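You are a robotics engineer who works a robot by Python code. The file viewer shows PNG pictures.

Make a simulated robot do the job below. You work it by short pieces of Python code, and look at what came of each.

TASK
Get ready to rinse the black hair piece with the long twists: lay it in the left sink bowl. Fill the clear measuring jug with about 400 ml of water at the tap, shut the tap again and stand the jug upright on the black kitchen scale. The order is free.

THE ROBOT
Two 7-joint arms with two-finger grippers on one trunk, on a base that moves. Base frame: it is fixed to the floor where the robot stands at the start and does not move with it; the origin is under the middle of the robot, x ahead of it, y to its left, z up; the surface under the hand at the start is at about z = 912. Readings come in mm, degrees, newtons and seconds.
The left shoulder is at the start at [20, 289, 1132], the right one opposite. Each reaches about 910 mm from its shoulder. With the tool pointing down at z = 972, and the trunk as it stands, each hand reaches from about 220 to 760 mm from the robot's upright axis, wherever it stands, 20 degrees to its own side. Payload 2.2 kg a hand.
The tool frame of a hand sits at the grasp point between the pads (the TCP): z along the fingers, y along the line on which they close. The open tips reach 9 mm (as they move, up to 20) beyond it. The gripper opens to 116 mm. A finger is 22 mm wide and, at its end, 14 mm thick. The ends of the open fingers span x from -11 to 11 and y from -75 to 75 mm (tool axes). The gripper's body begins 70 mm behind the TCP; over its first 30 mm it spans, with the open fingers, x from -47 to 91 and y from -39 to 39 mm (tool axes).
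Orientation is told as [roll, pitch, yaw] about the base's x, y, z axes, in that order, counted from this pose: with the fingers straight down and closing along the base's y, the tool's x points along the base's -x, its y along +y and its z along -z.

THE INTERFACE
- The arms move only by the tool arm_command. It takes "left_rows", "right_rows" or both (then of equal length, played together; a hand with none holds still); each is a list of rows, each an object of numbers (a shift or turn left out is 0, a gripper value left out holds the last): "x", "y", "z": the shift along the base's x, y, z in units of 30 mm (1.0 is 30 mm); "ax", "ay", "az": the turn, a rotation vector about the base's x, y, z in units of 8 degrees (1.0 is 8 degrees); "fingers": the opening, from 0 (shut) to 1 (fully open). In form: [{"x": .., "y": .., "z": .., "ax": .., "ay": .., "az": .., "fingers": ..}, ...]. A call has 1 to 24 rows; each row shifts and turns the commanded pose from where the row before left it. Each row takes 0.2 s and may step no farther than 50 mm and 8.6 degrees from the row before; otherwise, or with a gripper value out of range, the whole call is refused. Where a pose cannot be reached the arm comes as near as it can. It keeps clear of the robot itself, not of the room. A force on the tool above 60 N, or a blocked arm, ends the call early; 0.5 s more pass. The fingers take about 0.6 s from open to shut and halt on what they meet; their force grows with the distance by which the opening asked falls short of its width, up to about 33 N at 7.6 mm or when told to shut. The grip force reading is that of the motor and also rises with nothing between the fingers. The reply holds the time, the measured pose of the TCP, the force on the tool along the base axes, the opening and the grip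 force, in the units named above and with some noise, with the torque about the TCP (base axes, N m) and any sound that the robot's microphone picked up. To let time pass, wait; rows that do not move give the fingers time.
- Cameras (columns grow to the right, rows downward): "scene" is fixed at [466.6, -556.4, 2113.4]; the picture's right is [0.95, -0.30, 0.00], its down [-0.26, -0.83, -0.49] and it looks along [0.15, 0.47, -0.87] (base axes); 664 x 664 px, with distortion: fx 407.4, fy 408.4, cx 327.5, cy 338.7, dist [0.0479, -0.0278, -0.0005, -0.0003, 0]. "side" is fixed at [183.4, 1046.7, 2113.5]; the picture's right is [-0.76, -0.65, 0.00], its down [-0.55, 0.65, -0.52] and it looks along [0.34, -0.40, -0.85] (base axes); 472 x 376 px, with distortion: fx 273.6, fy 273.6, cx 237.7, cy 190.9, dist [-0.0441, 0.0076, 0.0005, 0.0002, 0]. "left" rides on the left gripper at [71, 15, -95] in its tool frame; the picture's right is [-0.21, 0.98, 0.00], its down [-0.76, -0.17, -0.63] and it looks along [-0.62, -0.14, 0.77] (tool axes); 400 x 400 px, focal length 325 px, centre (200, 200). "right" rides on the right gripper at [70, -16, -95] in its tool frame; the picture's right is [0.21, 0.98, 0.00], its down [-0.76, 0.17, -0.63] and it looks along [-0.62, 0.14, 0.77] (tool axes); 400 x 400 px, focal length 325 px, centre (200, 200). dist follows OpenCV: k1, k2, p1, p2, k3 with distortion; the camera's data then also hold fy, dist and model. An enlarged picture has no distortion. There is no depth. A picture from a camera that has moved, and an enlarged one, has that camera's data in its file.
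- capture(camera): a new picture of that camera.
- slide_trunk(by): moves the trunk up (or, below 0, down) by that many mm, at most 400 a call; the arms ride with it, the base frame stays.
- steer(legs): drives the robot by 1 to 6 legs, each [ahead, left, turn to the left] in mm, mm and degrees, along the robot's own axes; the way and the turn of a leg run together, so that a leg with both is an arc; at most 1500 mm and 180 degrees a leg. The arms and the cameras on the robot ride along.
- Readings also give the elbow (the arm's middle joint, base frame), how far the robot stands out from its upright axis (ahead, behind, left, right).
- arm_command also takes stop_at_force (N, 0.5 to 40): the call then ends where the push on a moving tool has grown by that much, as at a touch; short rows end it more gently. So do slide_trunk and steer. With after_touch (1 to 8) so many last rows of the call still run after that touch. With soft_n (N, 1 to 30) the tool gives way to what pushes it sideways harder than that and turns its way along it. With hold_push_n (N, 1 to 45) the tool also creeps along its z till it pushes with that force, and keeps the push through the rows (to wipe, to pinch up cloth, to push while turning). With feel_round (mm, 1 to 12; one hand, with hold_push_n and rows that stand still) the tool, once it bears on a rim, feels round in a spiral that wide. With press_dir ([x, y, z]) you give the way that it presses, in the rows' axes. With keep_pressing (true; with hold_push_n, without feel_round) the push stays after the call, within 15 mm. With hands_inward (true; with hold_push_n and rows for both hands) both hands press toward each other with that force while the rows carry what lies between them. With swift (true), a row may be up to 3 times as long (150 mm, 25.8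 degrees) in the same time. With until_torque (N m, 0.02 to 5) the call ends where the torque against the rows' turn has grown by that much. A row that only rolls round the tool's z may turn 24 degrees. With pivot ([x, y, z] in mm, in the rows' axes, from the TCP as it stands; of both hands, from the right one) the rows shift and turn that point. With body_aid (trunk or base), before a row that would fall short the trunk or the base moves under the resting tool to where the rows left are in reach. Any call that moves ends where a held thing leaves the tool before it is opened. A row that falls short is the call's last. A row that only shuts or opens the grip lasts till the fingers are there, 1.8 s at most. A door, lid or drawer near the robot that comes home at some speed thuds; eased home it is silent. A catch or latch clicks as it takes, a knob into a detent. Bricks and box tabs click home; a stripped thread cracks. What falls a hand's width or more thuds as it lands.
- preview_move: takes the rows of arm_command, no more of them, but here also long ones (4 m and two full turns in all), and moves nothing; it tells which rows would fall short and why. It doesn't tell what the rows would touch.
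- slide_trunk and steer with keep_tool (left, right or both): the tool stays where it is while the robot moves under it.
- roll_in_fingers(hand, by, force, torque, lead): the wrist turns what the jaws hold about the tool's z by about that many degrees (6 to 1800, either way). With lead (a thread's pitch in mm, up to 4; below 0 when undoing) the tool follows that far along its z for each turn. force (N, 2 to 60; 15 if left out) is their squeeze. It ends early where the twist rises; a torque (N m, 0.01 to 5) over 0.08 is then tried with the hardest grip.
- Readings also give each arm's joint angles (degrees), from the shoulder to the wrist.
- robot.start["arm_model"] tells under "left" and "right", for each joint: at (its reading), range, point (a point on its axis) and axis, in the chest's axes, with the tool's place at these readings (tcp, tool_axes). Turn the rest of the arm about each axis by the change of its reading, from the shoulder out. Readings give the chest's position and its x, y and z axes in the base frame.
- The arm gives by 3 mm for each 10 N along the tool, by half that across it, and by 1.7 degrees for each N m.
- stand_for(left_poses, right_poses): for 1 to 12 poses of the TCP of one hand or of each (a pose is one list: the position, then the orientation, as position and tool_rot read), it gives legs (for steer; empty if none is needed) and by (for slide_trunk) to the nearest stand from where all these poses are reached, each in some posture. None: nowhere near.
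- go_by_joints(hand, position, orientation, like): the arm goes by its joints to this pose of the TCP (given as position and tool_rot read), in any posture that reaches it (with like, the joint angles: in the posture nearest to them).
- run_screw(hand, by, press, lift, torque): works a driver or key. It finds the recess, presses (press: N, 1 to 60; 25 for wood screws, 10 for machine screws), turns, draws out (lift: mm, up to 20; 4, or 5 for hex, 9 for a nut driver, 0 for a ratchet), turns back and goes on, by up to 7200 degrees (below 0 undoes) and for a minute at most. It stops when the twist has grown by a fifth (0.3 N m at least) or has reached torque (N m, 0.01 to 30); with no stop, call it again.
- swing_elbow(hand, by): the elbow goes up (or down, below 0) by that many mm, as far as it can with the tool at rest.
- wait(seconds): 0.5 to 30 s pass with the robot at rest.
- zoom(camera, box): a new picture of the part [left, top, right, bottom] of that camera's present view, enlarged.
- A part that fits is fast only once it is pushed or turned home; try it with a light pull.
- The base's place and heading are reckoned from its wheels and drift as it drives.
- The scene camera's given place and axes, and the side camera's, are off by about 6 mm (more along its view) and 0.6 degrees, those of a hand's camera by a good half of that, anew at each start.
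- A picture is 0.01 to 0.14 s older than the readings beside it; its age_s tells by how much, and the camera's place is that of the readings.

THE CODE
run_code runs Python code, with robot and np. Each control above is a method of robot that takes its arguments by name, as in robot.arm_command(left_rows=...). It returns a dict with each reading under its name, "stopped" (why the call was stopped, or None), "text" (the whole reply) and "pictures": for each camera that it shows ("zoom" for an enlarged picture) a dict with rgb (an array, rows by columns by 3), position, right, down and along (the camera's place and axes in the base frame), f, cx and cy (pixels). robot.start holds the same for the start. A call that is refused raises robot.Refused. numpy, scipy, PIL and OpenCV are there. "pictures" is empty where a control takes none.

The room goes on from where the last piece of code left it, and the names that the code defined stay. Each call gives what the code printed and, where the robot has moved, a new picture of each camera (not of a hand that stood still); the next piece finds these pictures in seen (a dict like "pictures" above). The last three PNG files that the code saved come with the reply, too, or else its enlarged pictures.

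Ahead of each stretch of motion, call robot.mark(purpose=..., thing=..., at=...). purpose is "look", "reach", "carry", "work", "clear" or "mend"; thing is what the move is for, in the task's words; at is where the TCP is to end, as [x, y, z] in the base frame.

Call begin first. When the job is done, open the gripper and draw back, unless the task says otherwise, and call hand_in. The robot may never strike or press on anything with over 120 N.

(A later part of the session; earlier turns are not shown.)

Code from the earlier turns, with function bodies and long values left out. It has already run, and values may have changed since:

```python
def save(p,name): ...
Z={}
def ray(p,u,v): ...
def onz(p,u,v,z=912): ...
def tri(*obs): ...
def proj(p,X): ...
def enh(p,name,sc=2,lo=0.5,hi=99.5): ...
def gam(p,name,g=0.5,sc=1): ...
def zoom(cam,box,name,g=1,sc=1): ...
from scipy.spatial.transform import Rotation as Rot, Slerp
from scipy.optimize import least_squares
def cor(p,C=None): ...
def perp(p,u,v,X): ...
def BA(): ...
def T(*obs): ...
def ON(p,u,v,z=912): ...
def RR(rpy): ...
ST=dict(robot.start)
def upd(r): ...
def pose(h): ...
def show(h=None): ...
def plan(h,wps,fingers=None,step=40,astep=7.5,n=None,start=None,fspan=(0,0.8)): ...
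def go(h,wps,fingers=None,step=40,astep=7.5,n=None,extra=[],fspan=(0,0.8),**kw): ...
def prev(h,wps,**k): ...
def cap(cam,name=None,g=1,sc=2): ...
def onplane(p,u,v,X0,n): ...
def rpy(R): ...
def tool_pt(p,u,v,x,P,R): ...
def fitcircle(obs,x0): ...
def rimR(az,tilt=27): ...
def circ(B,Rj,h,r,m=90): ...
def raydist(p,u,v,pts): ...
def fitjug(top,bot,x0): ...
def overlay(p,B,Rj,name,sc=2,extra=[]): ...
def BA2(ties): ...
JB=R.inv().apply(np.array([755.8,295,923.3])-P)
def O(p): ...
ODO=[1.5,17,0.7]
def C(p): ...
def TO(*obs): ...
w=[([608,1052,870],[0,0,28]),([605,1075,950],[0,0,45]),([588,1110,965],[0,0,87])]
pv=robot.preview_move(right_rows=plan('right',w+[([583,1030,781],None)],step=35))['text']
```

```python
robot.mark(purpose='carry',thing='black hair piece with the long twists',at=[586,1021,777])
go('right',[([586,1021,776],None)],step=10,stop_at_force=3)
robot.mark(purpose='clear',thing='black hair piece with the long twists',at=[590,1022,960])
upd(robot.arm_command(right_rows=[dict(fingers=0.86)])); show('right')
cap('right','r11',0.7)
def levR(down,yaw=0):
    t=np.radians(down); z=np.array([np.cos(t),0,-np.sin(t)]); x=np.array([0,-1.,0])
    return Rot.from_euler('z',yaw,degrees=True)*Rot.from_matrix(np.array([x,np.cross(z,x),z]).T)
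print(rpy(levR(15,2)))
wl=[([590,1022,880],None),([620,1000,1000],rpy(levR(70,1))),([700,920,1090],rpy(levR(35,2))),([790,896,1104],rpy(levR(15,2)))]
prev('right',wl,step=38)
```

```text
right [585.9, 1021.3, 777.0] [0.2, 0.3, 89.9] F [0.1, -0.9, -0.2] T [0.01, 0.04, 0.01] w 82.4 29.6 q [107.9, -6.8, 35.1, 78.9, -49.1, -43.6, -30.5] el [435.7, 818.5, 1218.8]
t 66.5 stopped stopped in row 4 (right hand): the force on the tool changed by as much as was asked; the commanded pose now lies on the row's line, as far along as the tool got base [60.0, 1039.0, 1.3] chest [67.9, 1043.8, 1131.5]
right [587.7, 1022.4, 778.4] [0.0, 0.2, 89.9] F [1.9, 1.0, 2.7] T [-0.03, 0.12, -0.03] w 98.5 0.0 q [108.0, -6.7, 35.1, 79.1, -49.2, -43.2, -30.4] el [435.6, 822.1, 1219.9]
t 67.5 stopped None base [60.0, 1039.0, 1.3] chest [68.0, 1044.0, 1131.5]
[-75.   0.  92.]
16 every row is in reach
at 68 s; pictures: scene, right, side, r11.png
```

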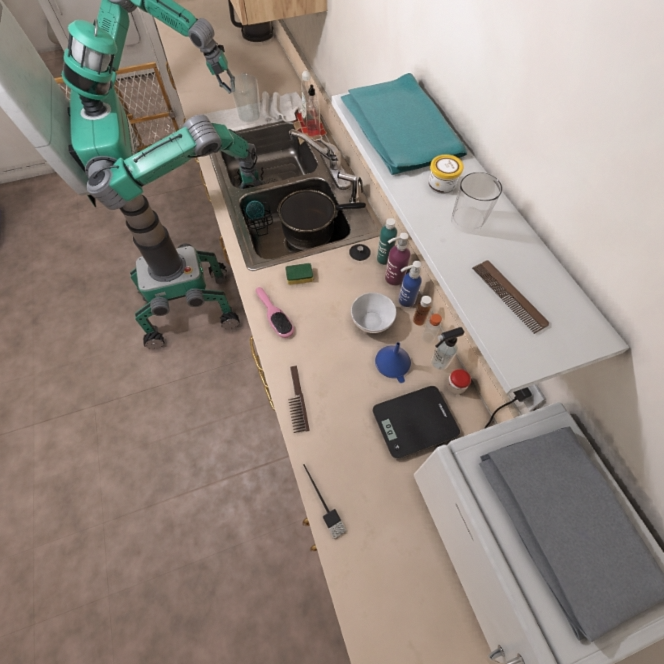

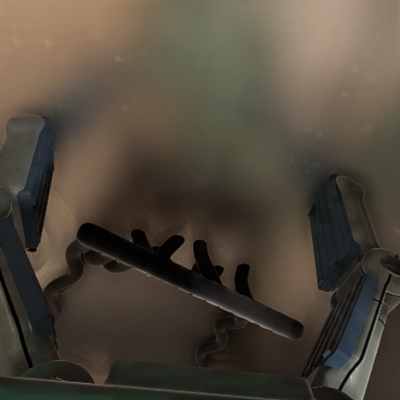

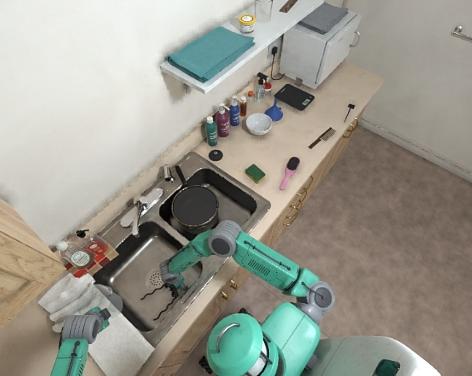

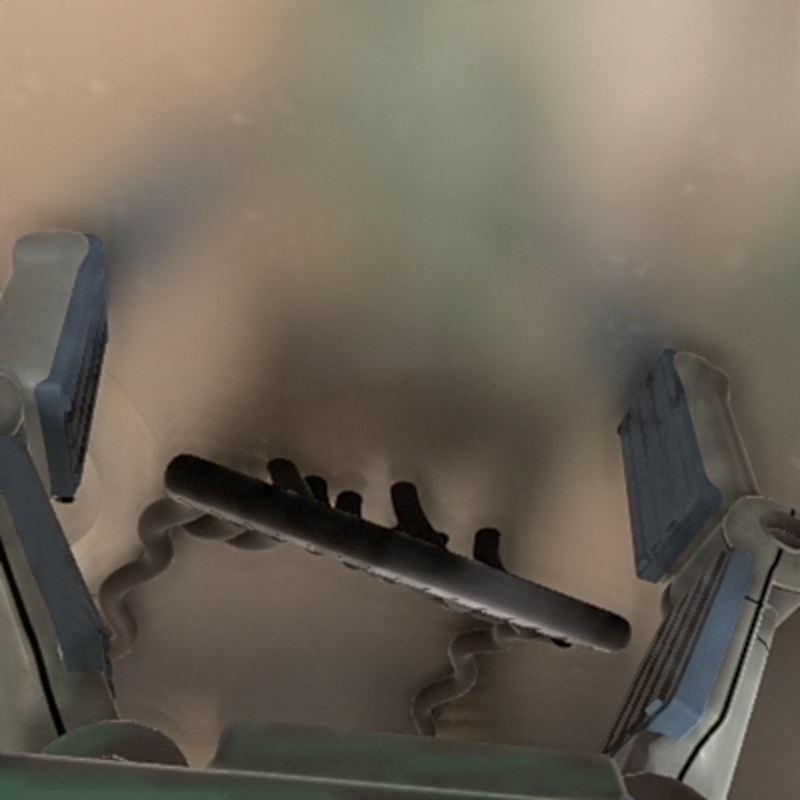

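```python
robot.mark(purpose='reach',thing='tap lever',at=[855,898,1086])
go('right',wl,fingers=0.32,step=34,fspan=(0.35,0.8))
cap('right','r12',0.8)
zoom('side',[90,170,230,340],'s15',0.8,2);
zoom('scene',[245,95,365,215],'c15',0.8);
```

```text
right [789.0, 896.2, 1101.5] [-75.0, 0.2, 92.4] F [0.7, -0.2, -0.1] T [-0.01, 0.01, -0.03] w 35.3 0.0 q [133.2, 8.9, 29.3, 96.4, -151.7, -43.5, 44.9] el [371.2, 717.1, 1360.8]
t 72.9 stopped None base [60.0, 1039.0, 1.3] chest [68.0, 1041.5, 1132.0]
at 74 s; pictures: scene, right, side, r12.png, s15.png, c15.png
```

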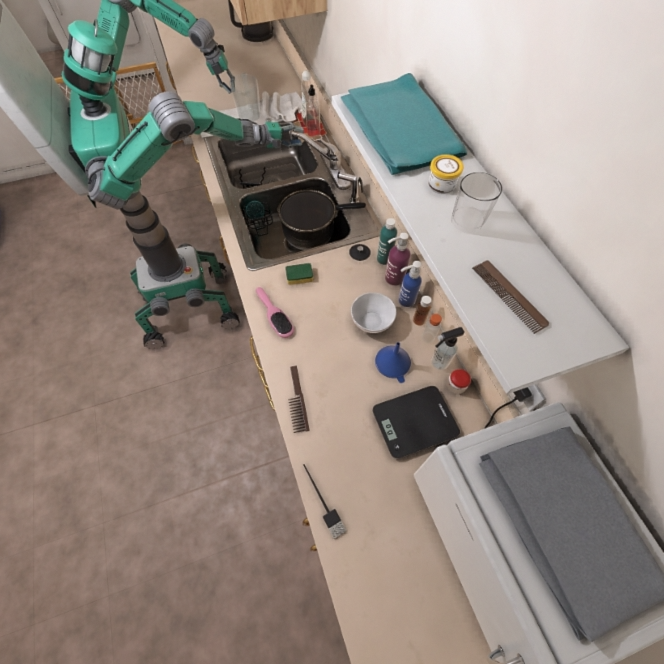

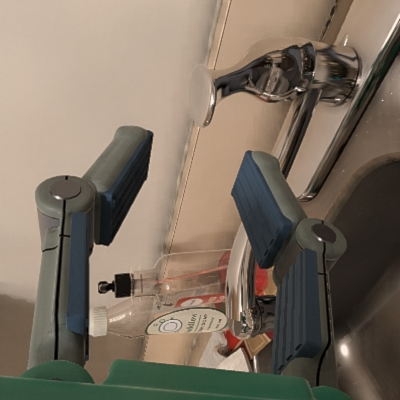

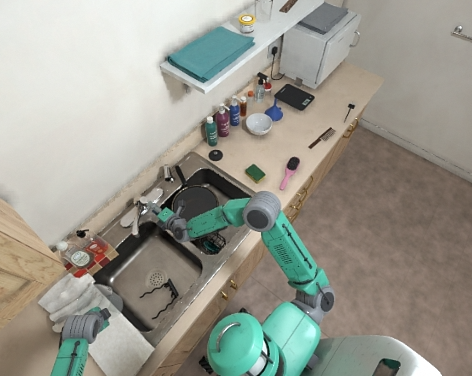

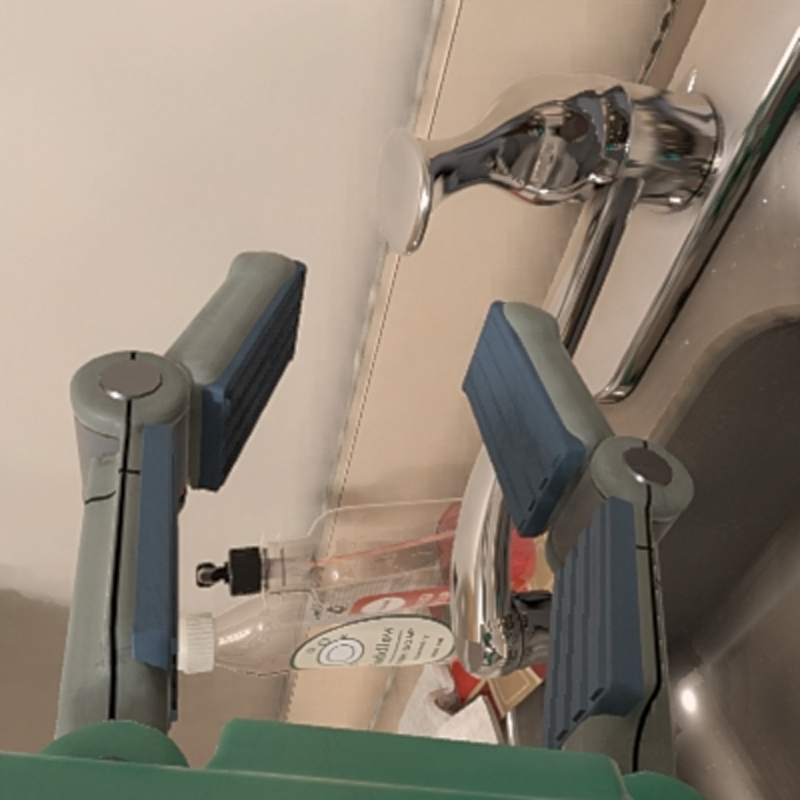

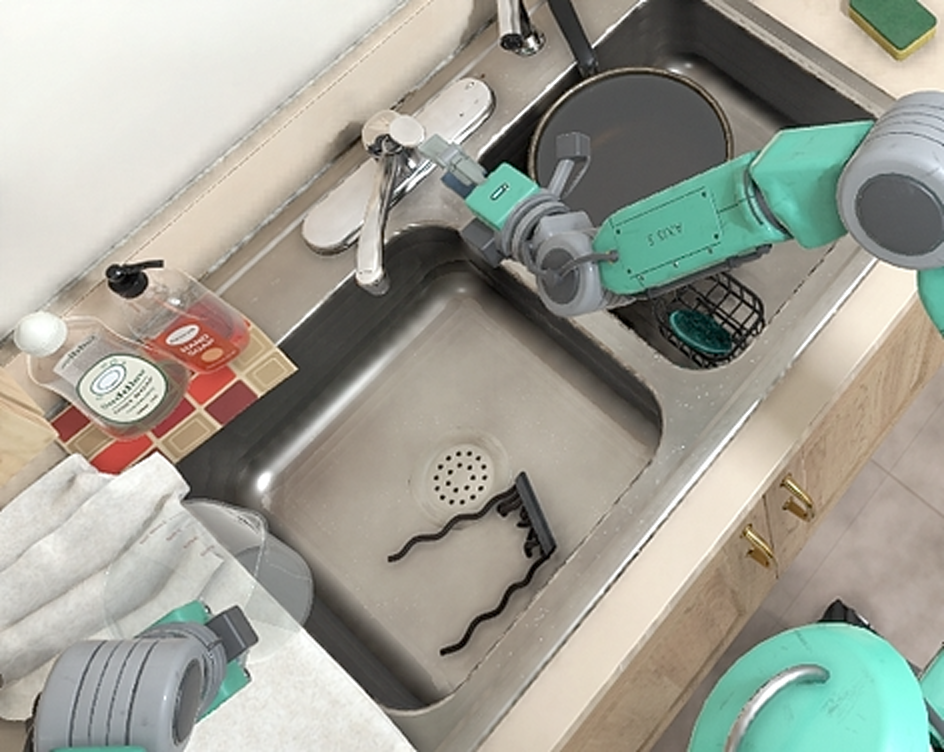

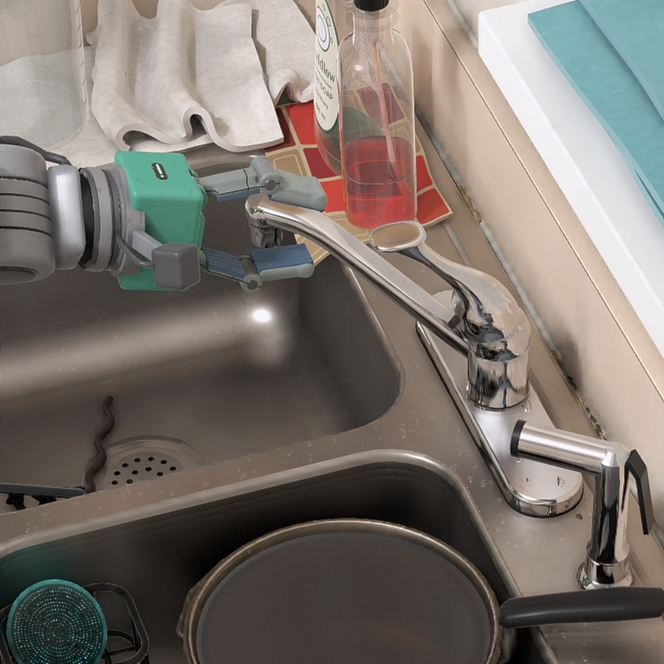

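```python
zoom('right',[175,10,375,210],'r13',0.9,2);
zoom('right',[200,260,300,360],'r14',0.8,2);
P,R=pose('right')
ot=[[(Z['r12'],400/2,190/2),(Z['tap'],279,184),(Z['s_tap2'],241,124)],
    [(Z['g4'],228,67.5),(Z['r6'],185,88),(Z['r7'],335/2,578/2),(Z['s15'],461/2,476/2),(Z['c15'],146,474)],
    [(Z['r12'],195/2,643/2),(Z['s15'],40/2,333/2),(Z['far'],532,238)]]
kn=[(P+R.apply([11,-36.5,-25]),Z['c15'],271,186),(P+R.apply([11,36.5,-25]),Z['c15'],252,285)]
def resO(x):
    global ODO
    ODO=list(x); r=[]
    for t in ot:
        ob=[(C(p),u,v) for p,u,v in t]; X,_=tri(*ob)
        for o in ob: r+=list(perp(*o,X))
    for X,p,u,v in kn: r+=list(perp(C(p),u,v,X))
    r.append((x[2]-0.7)*5)
    return r
s=least_squares(resO,[1.5,17,0.7]); ODO=list(s.x); print(ODO,s.cost)
for t in ot: print(TO(*t))
print('paddle front',TO((Z['r12'],403/2,253/2),(Z['tap'],247,192),(Z['s_tap2'],257,146)))
print('paddle back',TO((Z['r12'],400/2,129/2),(Z['tap'],310,177),(Z['s_tap2'],225,104)))
print('spout tip top',TO((Z['r12'],466/2,655/2),(Z['tap'],118,145),(Z['s_tap2'],187,331)))
print('tap base',TO((Z['r12'],692/2,150/2),(Z['tap'],398,368),(Z['s_tap2'],237,161)))
print('tap collar',TO((Z['r12'],600/2,132/2),(Z['tap'],400,308),(Z['s_tap2'],212,138)))
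```

```text
[np.float64(0.46946804532657754), np.float64(12.490335596433615), np.float64(0.7723737627050458)] 15.440131667384705
(array([ 866.1,  895.4, 1082.3]), [1.4, 0.6, 1.2])
(array([ 683.4, 1085.5,  762.8]), [1.2, 1.0, 2.3, 2.2, 3.1])
(array([ 917.9, 1238.8, 1125.3]), [0.4, 0.7, 0.8])
paddle front (array([ 845.3,  899.5, 1082.2]), [4.5, 3.4, 1.8])
paddle back (array([ 886.3,  890.8, 1082. ]), [4.9, 4.1, 1.6])
spout tip top (array([ 790.9, 1013.3, 1048.4]), [3.3, 3.4, 0.5])
tap base (array([941. , 896.3, 933.3]), [3.8, 3.6, 2.0])
tap collar (array([944.6, 899.5, 975.6]), [2.5, 2.3, 0.7])
at 77 s; pictures: r13.png, r14.png
```

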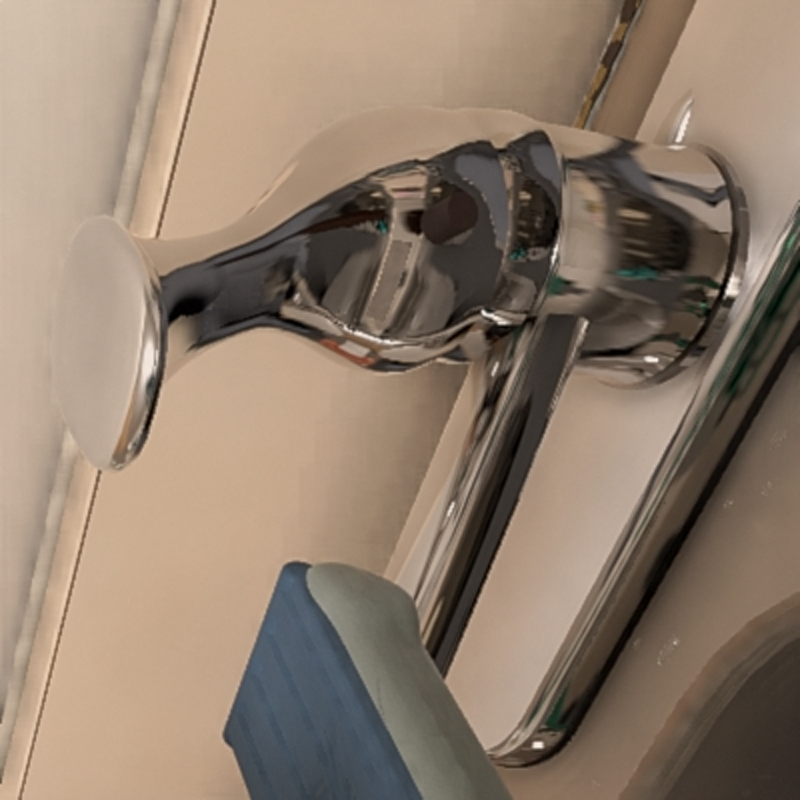

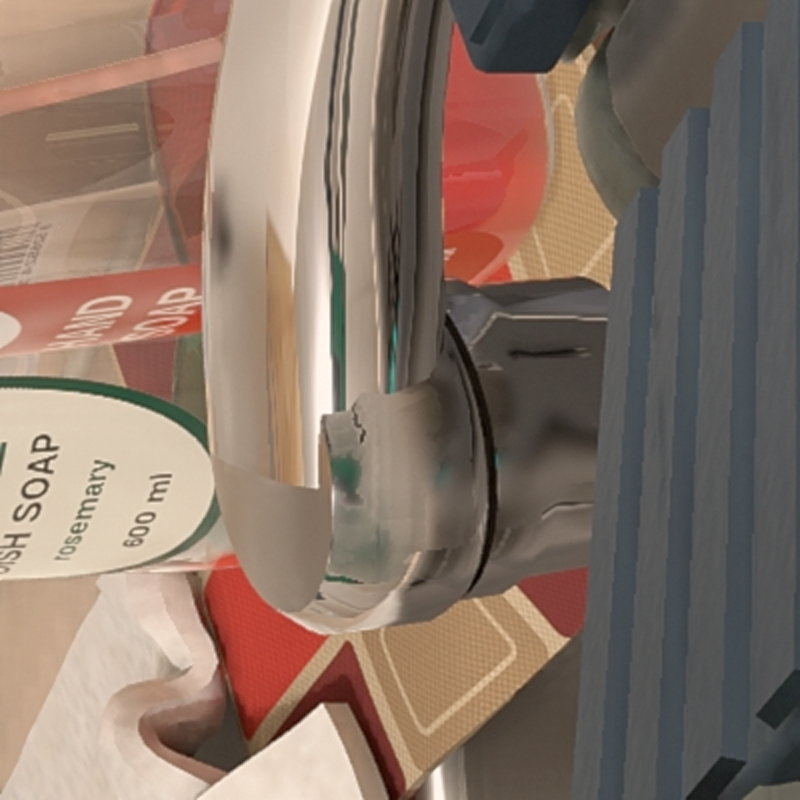

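```python
print('outlet',TO((Z['tap'],121,186),(Z['s_tap2'],202,345)), 'ring',TO((Z['r14'],440/2,450/2),(Z['tap'],119,166)))
print('napkin corner',TO((Z['s15'],298/2,369/2),(Z['tap'],167,230),(Z['r6'],240/2,560/2)))
def onplaneO(p,u,v,X0,n):
    o,d=ray(C(p),u,v); X0=np.array(X0,float);n=np.array(n,float); return o+d*((X0-o)@n)/(d@n)
for uv in [(115,468),(165,385),(260,327),(400,372)]: print('under',onplaneO(Z['r13'],uv[0]/2,uv[1]/2,[0,903,0],[0,1,0]))
for uv in [(445,280),(445,100),(452,0),(205,280),(235,0)]: print('spout',onplaneO(Z['r14'],uv[0]/2,uv[1]/2,[795,1011,0],[0.61,0.79,0]))
P,R=pose('left')
RF=Rot.from_euler('z',-9,degrees=True)*R
JF=np.array([789,1019,844.]); PF=JF-RF.apply(JB); print(PF,rpy(RF),'now bottom',P+R.apply(JB))
wj=[([612,1150,1092],rpy(RF)),([640,1085,995],None),([675,1058,PF[2]],None),(PF,None)]
prev('left',wj,step=26)
```

```text
outlet (array([ 792.5, 1011.7, 1018.5]), [0.9, 0.9]) ring (array([ 793. , 1012.4, 1032.9]), [0.4, 0.4])
napkin corner (array([ 844.6, 1122.7,  902.1]), [0.5, 0.3, 0.6])
under [ 843.5  903.  1083.6]
under [ 867.7  903.  1069.5]
under [ 891.5  903.  1045.8]
under [ 880.7  903.  1024.7]
spout [ 803.6 1004.4 1031.5]
spout [ 815.3  995.3 1030.2]
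spout [ 821.9  990.2 1028.8]
spout [ 805.3 1003.1 1053.5]
spout [ 822.9  989.4 1049.2]
[ 732.7 1039.9  971.1] [  18.    -0.3 -109.8] now bottom [ 655.9 1272.9  980.2]
17 every row is in reach
at 80 s; pictures: scene, side
```

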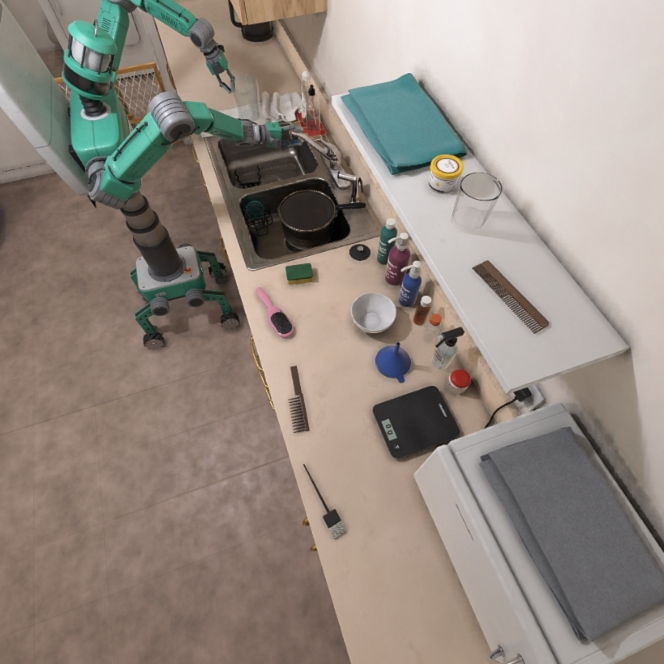

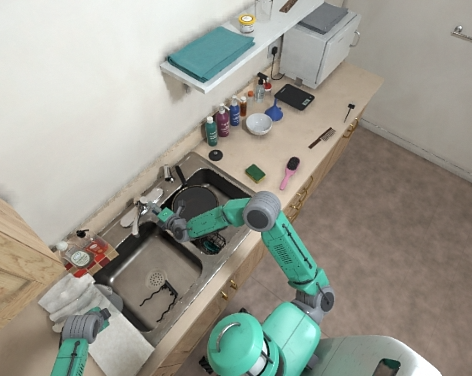

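```python
PLV=np.array([847,893,1082.3]); RLV=levR(15,12)
robot.mark(purpose='reach',thing='tap lever',at=PLV.tolist())
go('right',[(PLV,rpy(RLV))],fingers=0.25,step=18)
assert ST['stopped'] is None
P,R=pose('left')
RF=Rot.from_euler('z',-2,degrees=True)*R
JF=np.array([786,1014,848.]); PF=JF-RF.apply(JB); print(PF,rpy(RF))
wj=[([605,1150,1095],rpy(RF)),([622,1080,1010],None),([660,1045,PF[2]],None),(PF,None)]
robot.mark(purpose='carry',thing='clear measuring jug',at=PF.tolist())
rows=plan('left',wj,step=24)
pv=robot.preview_move(left_rows=rows)['text']; print(pv); assert 'every row' in pv
upd(robot.arm_command(left_rows=rows)); show('left')
cap('right','r15',0.8); cap('left','l15',0.8)
zoom('side',[100,180,200,280],'s16',0.8,2);
```

```text
right [846.8, 892.1, 1082.8] [-75.1, 0.0, 101.7] F [0.2, 0.8, 1.3] T [-0.02, -0.01, -0.03] w 28.5 0.0 q [121.9, 16.3, 36.8, 83.3, -164.1, -31.4, 38.2] el [407.0, 676.2, 1300.5]
t 81.3 stopped None base [60.0, 1039.0, 1.3] chest [68.3, 1041.0, 1132.0]
[ 727.5 1027.6  975.1] [  18.    -0.2 -102.8]
every row is in reach
left [726.6, 1026.6, 974.8] [18.1, -0.1, -102.6] F [0.5, -0.3, -2.0] T [0.01, 0.1, -0.01] w 4.3 32.8 q [114.0, -9.0, 47.3, 54.6, -52.8, -56.6, -53.0] el [411.8, 1256.9, 1259.1]
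t 86.2 stopped None base [60.0, 1039.0, 1.3] chest [68.2, 1039.8, 1130.5]
at 87 s; pictures: scene, right, left, side, r15.png, l15.png, s16.png
```

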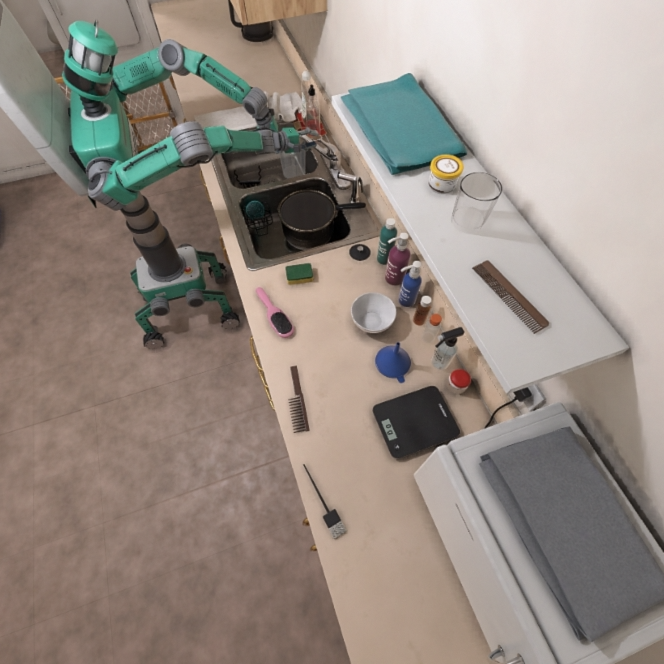

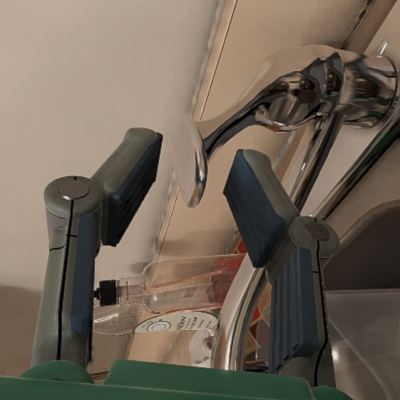

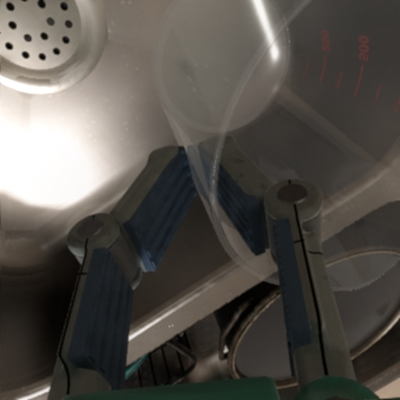

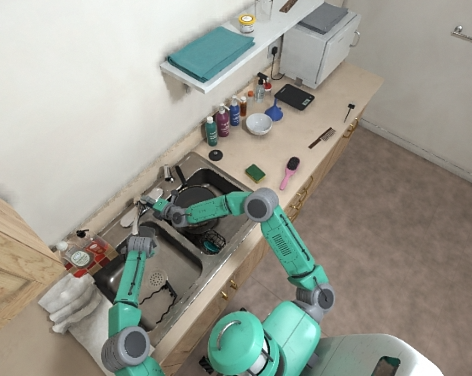

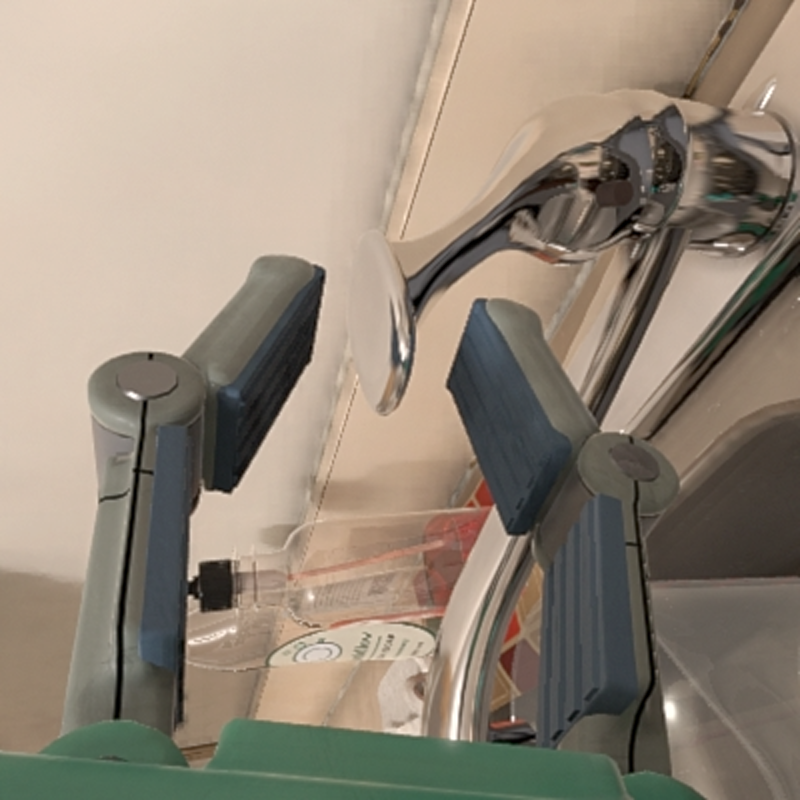

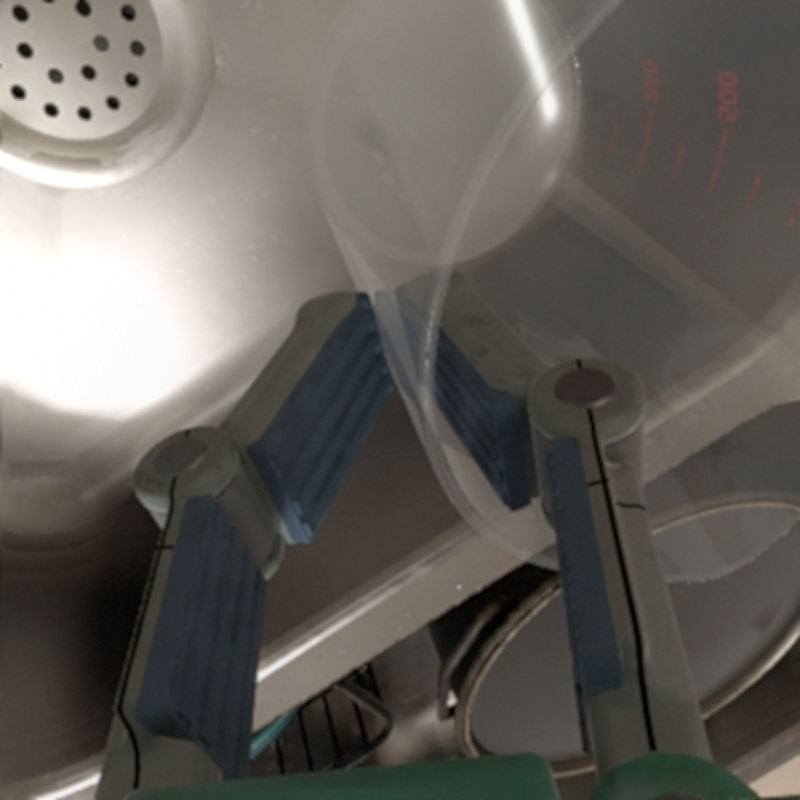

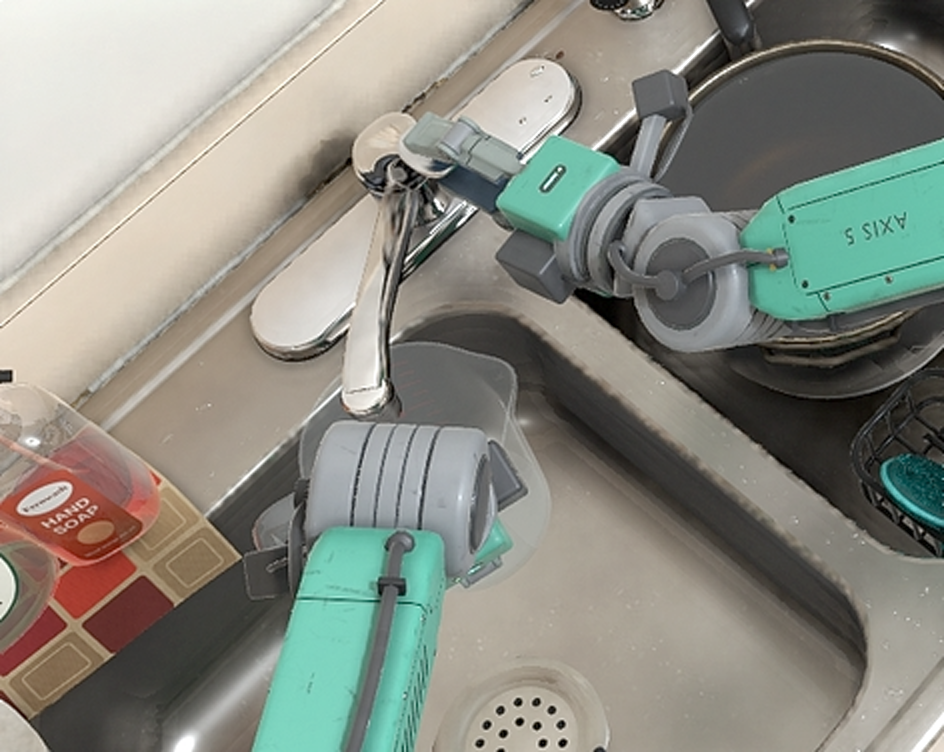

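```python
PIV=np.array([944,898,992.]); AX=np.array([-0.035,1,0]); AX/=np.linalg.norm(AX)
robot.mark(purpose='work',thing='tap lever',at=[858,893,1094])
upd(robot.arm_command(right_rows=[dict(z=1/30,fingers=0.12),dict(fingers=0)])); show('right')
r=upd(robot.wait(seconds=2)); FT=r['left_mean force'][2]; print('tare',r['left_mean force'],r['right_mean force'])
PC,RC=pose('right'); TH=0.; LOG=[]
def lever(d,n,**kw):
    global TH
    a=AX*d/n/8
    r=upd(robot.arm_command(right_rows=[dict(ax=float(a[0]),ay=float(a[1]))]*n,pivot=(PIV-pose('right')[0]).tolist(),**kw))
    TH=float(np.degrees((pose('right')[1]*RC.inv()).as_rotvec())@AX)
    print('lever',round(TH,1),r['clock'],r['right_position'],r['right_ft_force'],r['right_grip_width'],r['stopped'],{k:v for k,v in r.items() if 'sound' in k or 'hear' in k})
    return r
def samp(s=0.5):
    r=upd(robot.wait(seconds=s)); ml=(FT-r['left_mean force'][2])/9.81*1000
    LOG.append((r['clock']-s/2,ml)); print('  t',r['clock'],'ml',round(ml),'w',r['left_grip_width'],r['right_mean force'],{k:v for k,v in r.items() if 'sound' in k or 'hear' in k}); return ml
def rate(k):
    a=np.array(LOG[k:]); q,b=np.polyfit(a[:,0]-ST['clock'],a[:,1],1); return q,b
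OPEN=0.
def shut():
    global OPEN
    robot.mark(purpose='work',thing='tap lever',at=PC.tolist())
    lever(-(OPEN+1.0),3); OPEN=0.
def finish(k,target=400):
    for i in range(80):
        q,b=rate(max(k,len(LOG)-10))
        left=(target-b)/max(q,1e-3)-0.65
        if left<0.25 or LOG[-1][1]>target or ST['left_grip_width']<1.5: break
        if left<1.0: samp(max(0.5,left-0.05)); break
        samp()
    print('rate',q,'at',b); shut()
assert ST['right_grip_width']>1 and np.linalg.norm(r['right_mean force'])<20
r=lever(6,4,stop_at_force=20); OPEN=TH
k=len(LOG)
for i in range(3):
    if samp()>250: break
q,b=rate(k) if len(LOG)-k>1 else (300,250); print('q',q,'b',b)
if b+5*q>330: finish(k); samp(1.5)
cap('right','r16',0.8); cap('left','l16',0.8);
```

```text
right [846.8, 891.3, 1082.6] [-75.0, -0.2, 101.8] F [0.0, -0.1, 0.3] T [-0.12, 0.03, 0.03] w 6.1 32.7 q [122.3, 16.2, 36.6, 83.5, -163.7, -31.2, 38.1] el [405.7, 676.3, 1302.6]
t 88.9 stopped None base [60.0, 1039.0, 1.3] chest [68.3, 1039.8, 1130.5]
tare [-0.06, 0.06, -1.59] [0.0, -0.53, -0.04]
lever 5.8 92.2 [858.5, 892.6, 1092.4] [0.6, -3.2, -1.7] 6.1 None {}
  t 92.8 ml 5 w 4.7 [2.17, -0.98, -2.84] {}
  t 93.4 ml -1 w 4.7 [2.53, -0.42, -3.09] {}
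  t 94.0 ml 47 w 4.7 [2.41, -0.42, -2.73] {}
q 34.828406388039156 b 46.59361196058415
at 94 s; pictures: scene, right, side, r16.png, l16.png
```

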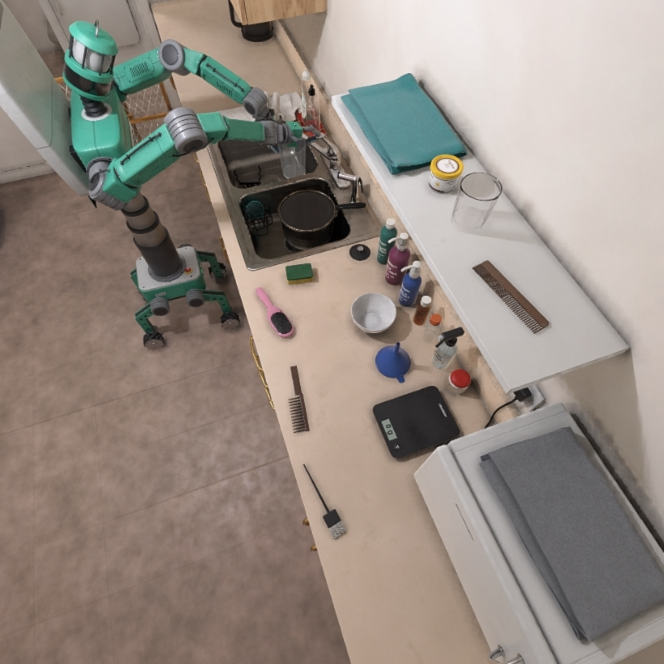

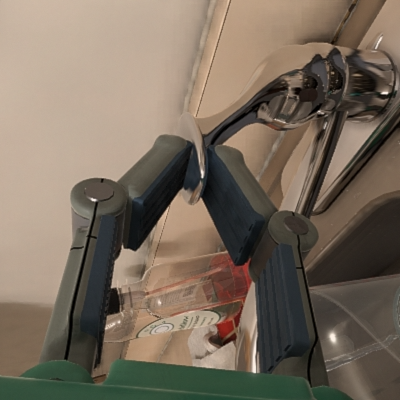

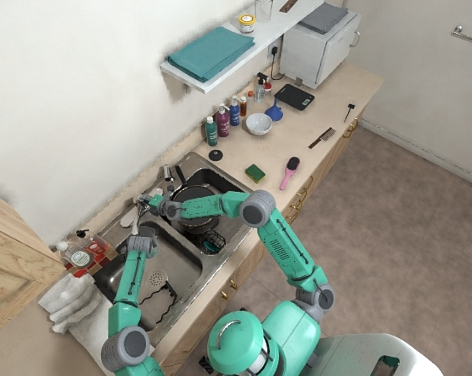

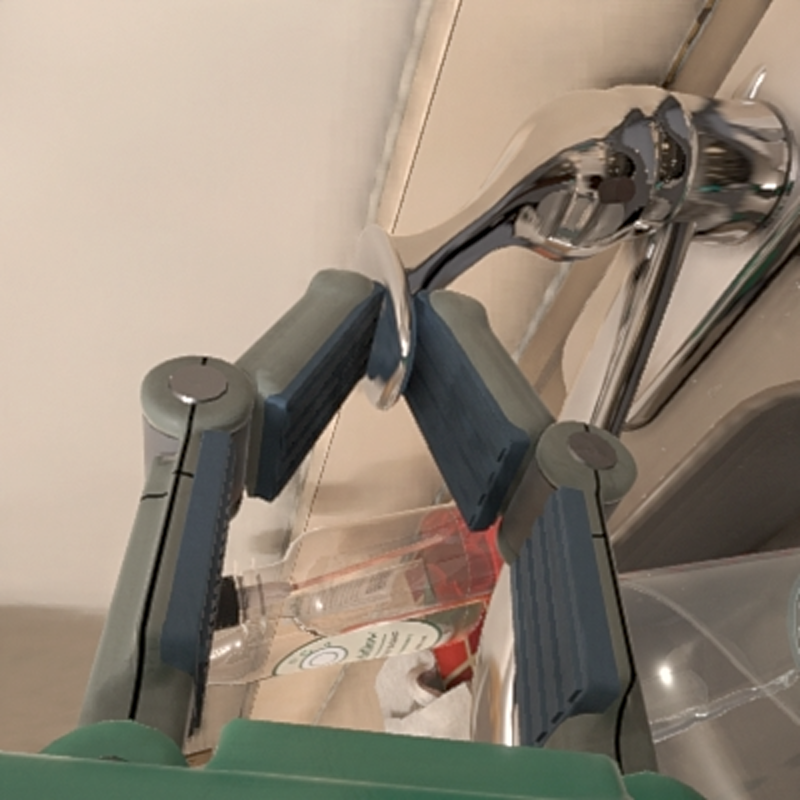

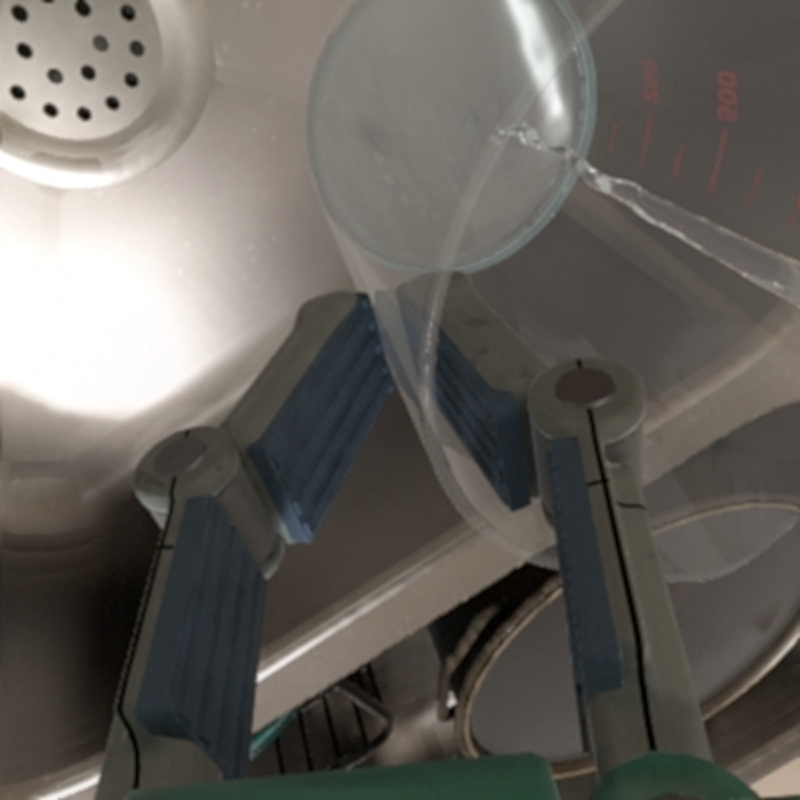

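```python
for i in range(40):
    samp(); q,b=rate(0)
    if b+6*q>400 or LOG[-1][1]>330: break
print('q',q,'b',b,ST['clock'])
if b+4*q>400: finish(0); samp(1.5)
r=robot.zoom(camera='left',box=[270,10,390,130]); p=r['pictures']['zoom']; p['cam']='left'; Z['w1']=p; gam(p,'w1.png',0.8,2); print(r.get('clock'),p['age_s'])
```

```text
t 97.6 ml 115 w 4.7 [2.22, -0.18, -2.22] {}
  t 98.2 ml 124 w 4.7 [2.05, -0.35, -2.38] {}
  t 98.8 ml 124 w 4.7 [2.15, -0.11, -2.77] {}
  t 99.4 ml 109 w 4.7 [1.78, -0.33, -2.75] {}
  t 100.0 ml 130 w 4.7 [1.87, -0.04, -2.66] {}
  t 100.5 ml 171 w 4.7 [2.06, -0.36, -2.17] {}
  t 101.1 ml 180 w 4.7 [1.59, -0.55, -2.62] {}
  t 101.7 ml 166 w 4.7 [1.93, -0.41, -2.81] {}
  t 102.3 ml 164 w 4.7 [2.42, -0.44, -2.62] {}
  t 102.9 ml 195 w 4.7 [2.14, -0.08, -2.64] {}
  t 103.5 ml 195 w 4.7 [1.9, 0.01, -2.38] {}
  t 104.1 ml 259 w 4.7 [2.0, -0.03, -2.52] {}
  t 104.7 ml 226 w 4.7 [1.64, 0.08, -2.12] {}
  t 105.3 ml 246 w 4.7 [1.87, -0.86, -2.24] {}
  t 105.8 ml 304 w 4.7 [1.83, -0.74, -2.28] {}
  t 106.4 ml 263 w 4.7 [1.97, -0.86, -2.03] {}
  t 107.0 ml 229 w 4.7 [2.04, -0.6, -1.62] {}
  t 107.6 ml 313 w 5.1 [2.05, -0.41, -2.09] {}
q 19.224893080481603 b 295.9037265385877 107.6
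None 0.044
at 108 s; pictures: scene, side, w1.png
```

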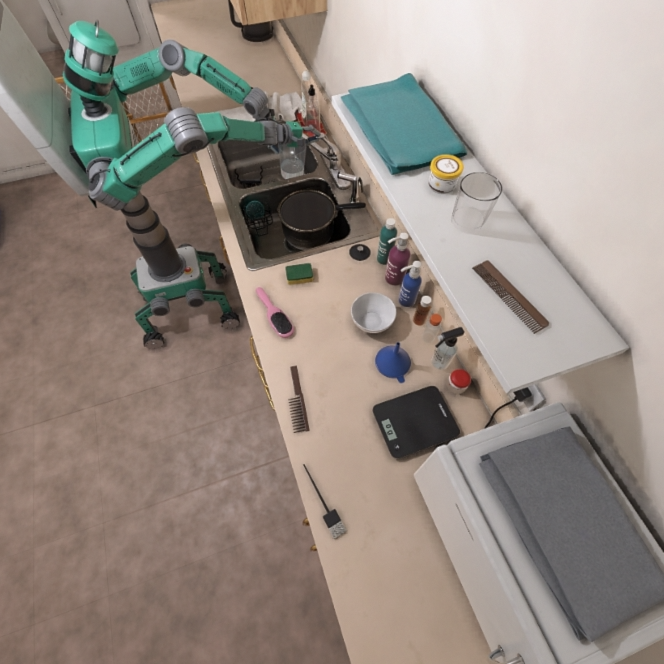

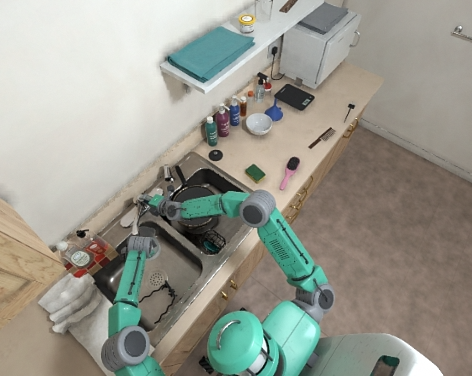

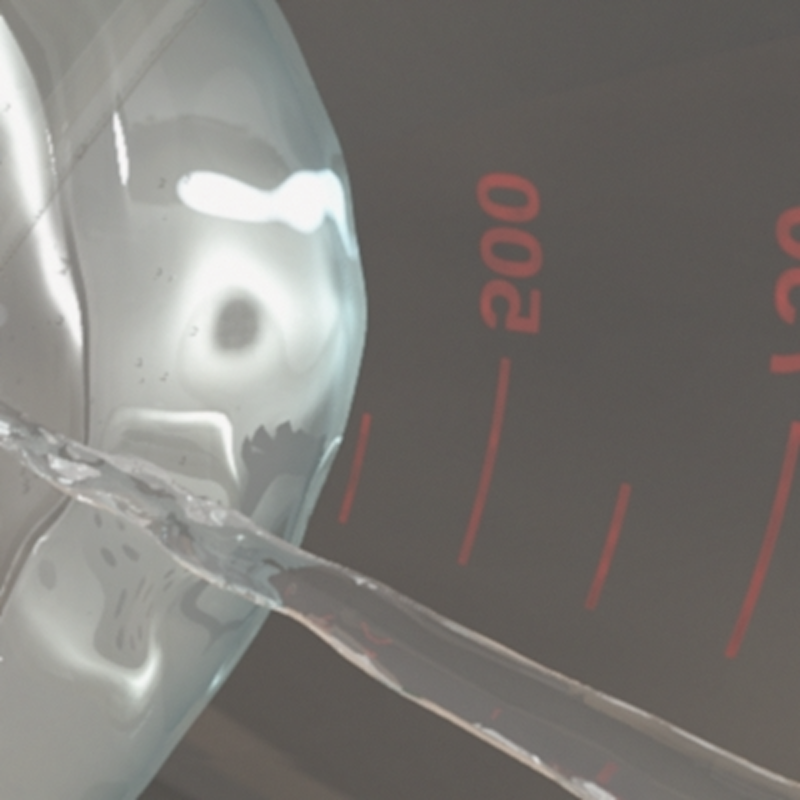

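```python
for i in range(12):
    samp(); q,b=rate(0); left=(398-b)/q-0.65
    if left<0.3: break
    if left<1.1: samp(max(0.5,left-0.1)); break
print(rate(0)); shut()
samp(2.5); show()
cap('right','r17',0.8); cap('left','l17',0.8); zoom('left',[150,110,290,250],'g5',0.8,2);
```

```text
t 110.9 ml 348 w 5.1 [1.74, -0.28, -1.84] {}
  t 111.5 ml 400 w 5.1 [1.68, -0.35, -1.79] {}
  t 112.1 ml 432 w 5.1 [1.53, -0.33, -1.94] {}
(np.float64(20.379331047887074), np.float64(397.0927055034424))
lever -0.9 113.3 [846.6, 891.9, 1082.4] [0.7, -1.6, -0.5] 5.6 None {}
  t 115.8 ml 401 w 5.1 [0.91, -0.33, -0.96] {}
left [727.8, 1026.3, 971.9] [17.6, -0.2, -102.8] F [0.4, -0.4, -5.1] T [0.07, 0.31, 0.0] w 5.1 32.8 q [113.8, -9.1, 47.3, 54.3, -52.6, -56.9, -53.2] el [409.9, 1257.2, 1257.4]
right [846.6, 891.8, 1082.4] [-75.7, 0.1, 101.7] F [2.0, 0.3, -0.3] T [0.02, -0.02, -0.02] w 5.6 32.7 q [120.1, 18.6, 41.1, 84.0, -163.4, -33.5, 32.9] el [407.1, 663.2, 1290.0]
t 115.8 stopped None base [60.0, 1039.0, 1.3] chest [70.0, 1037.9, 1131.9]
at 117 s; pictures: scene, right, side, r17.png, l17.png, g5.png
```

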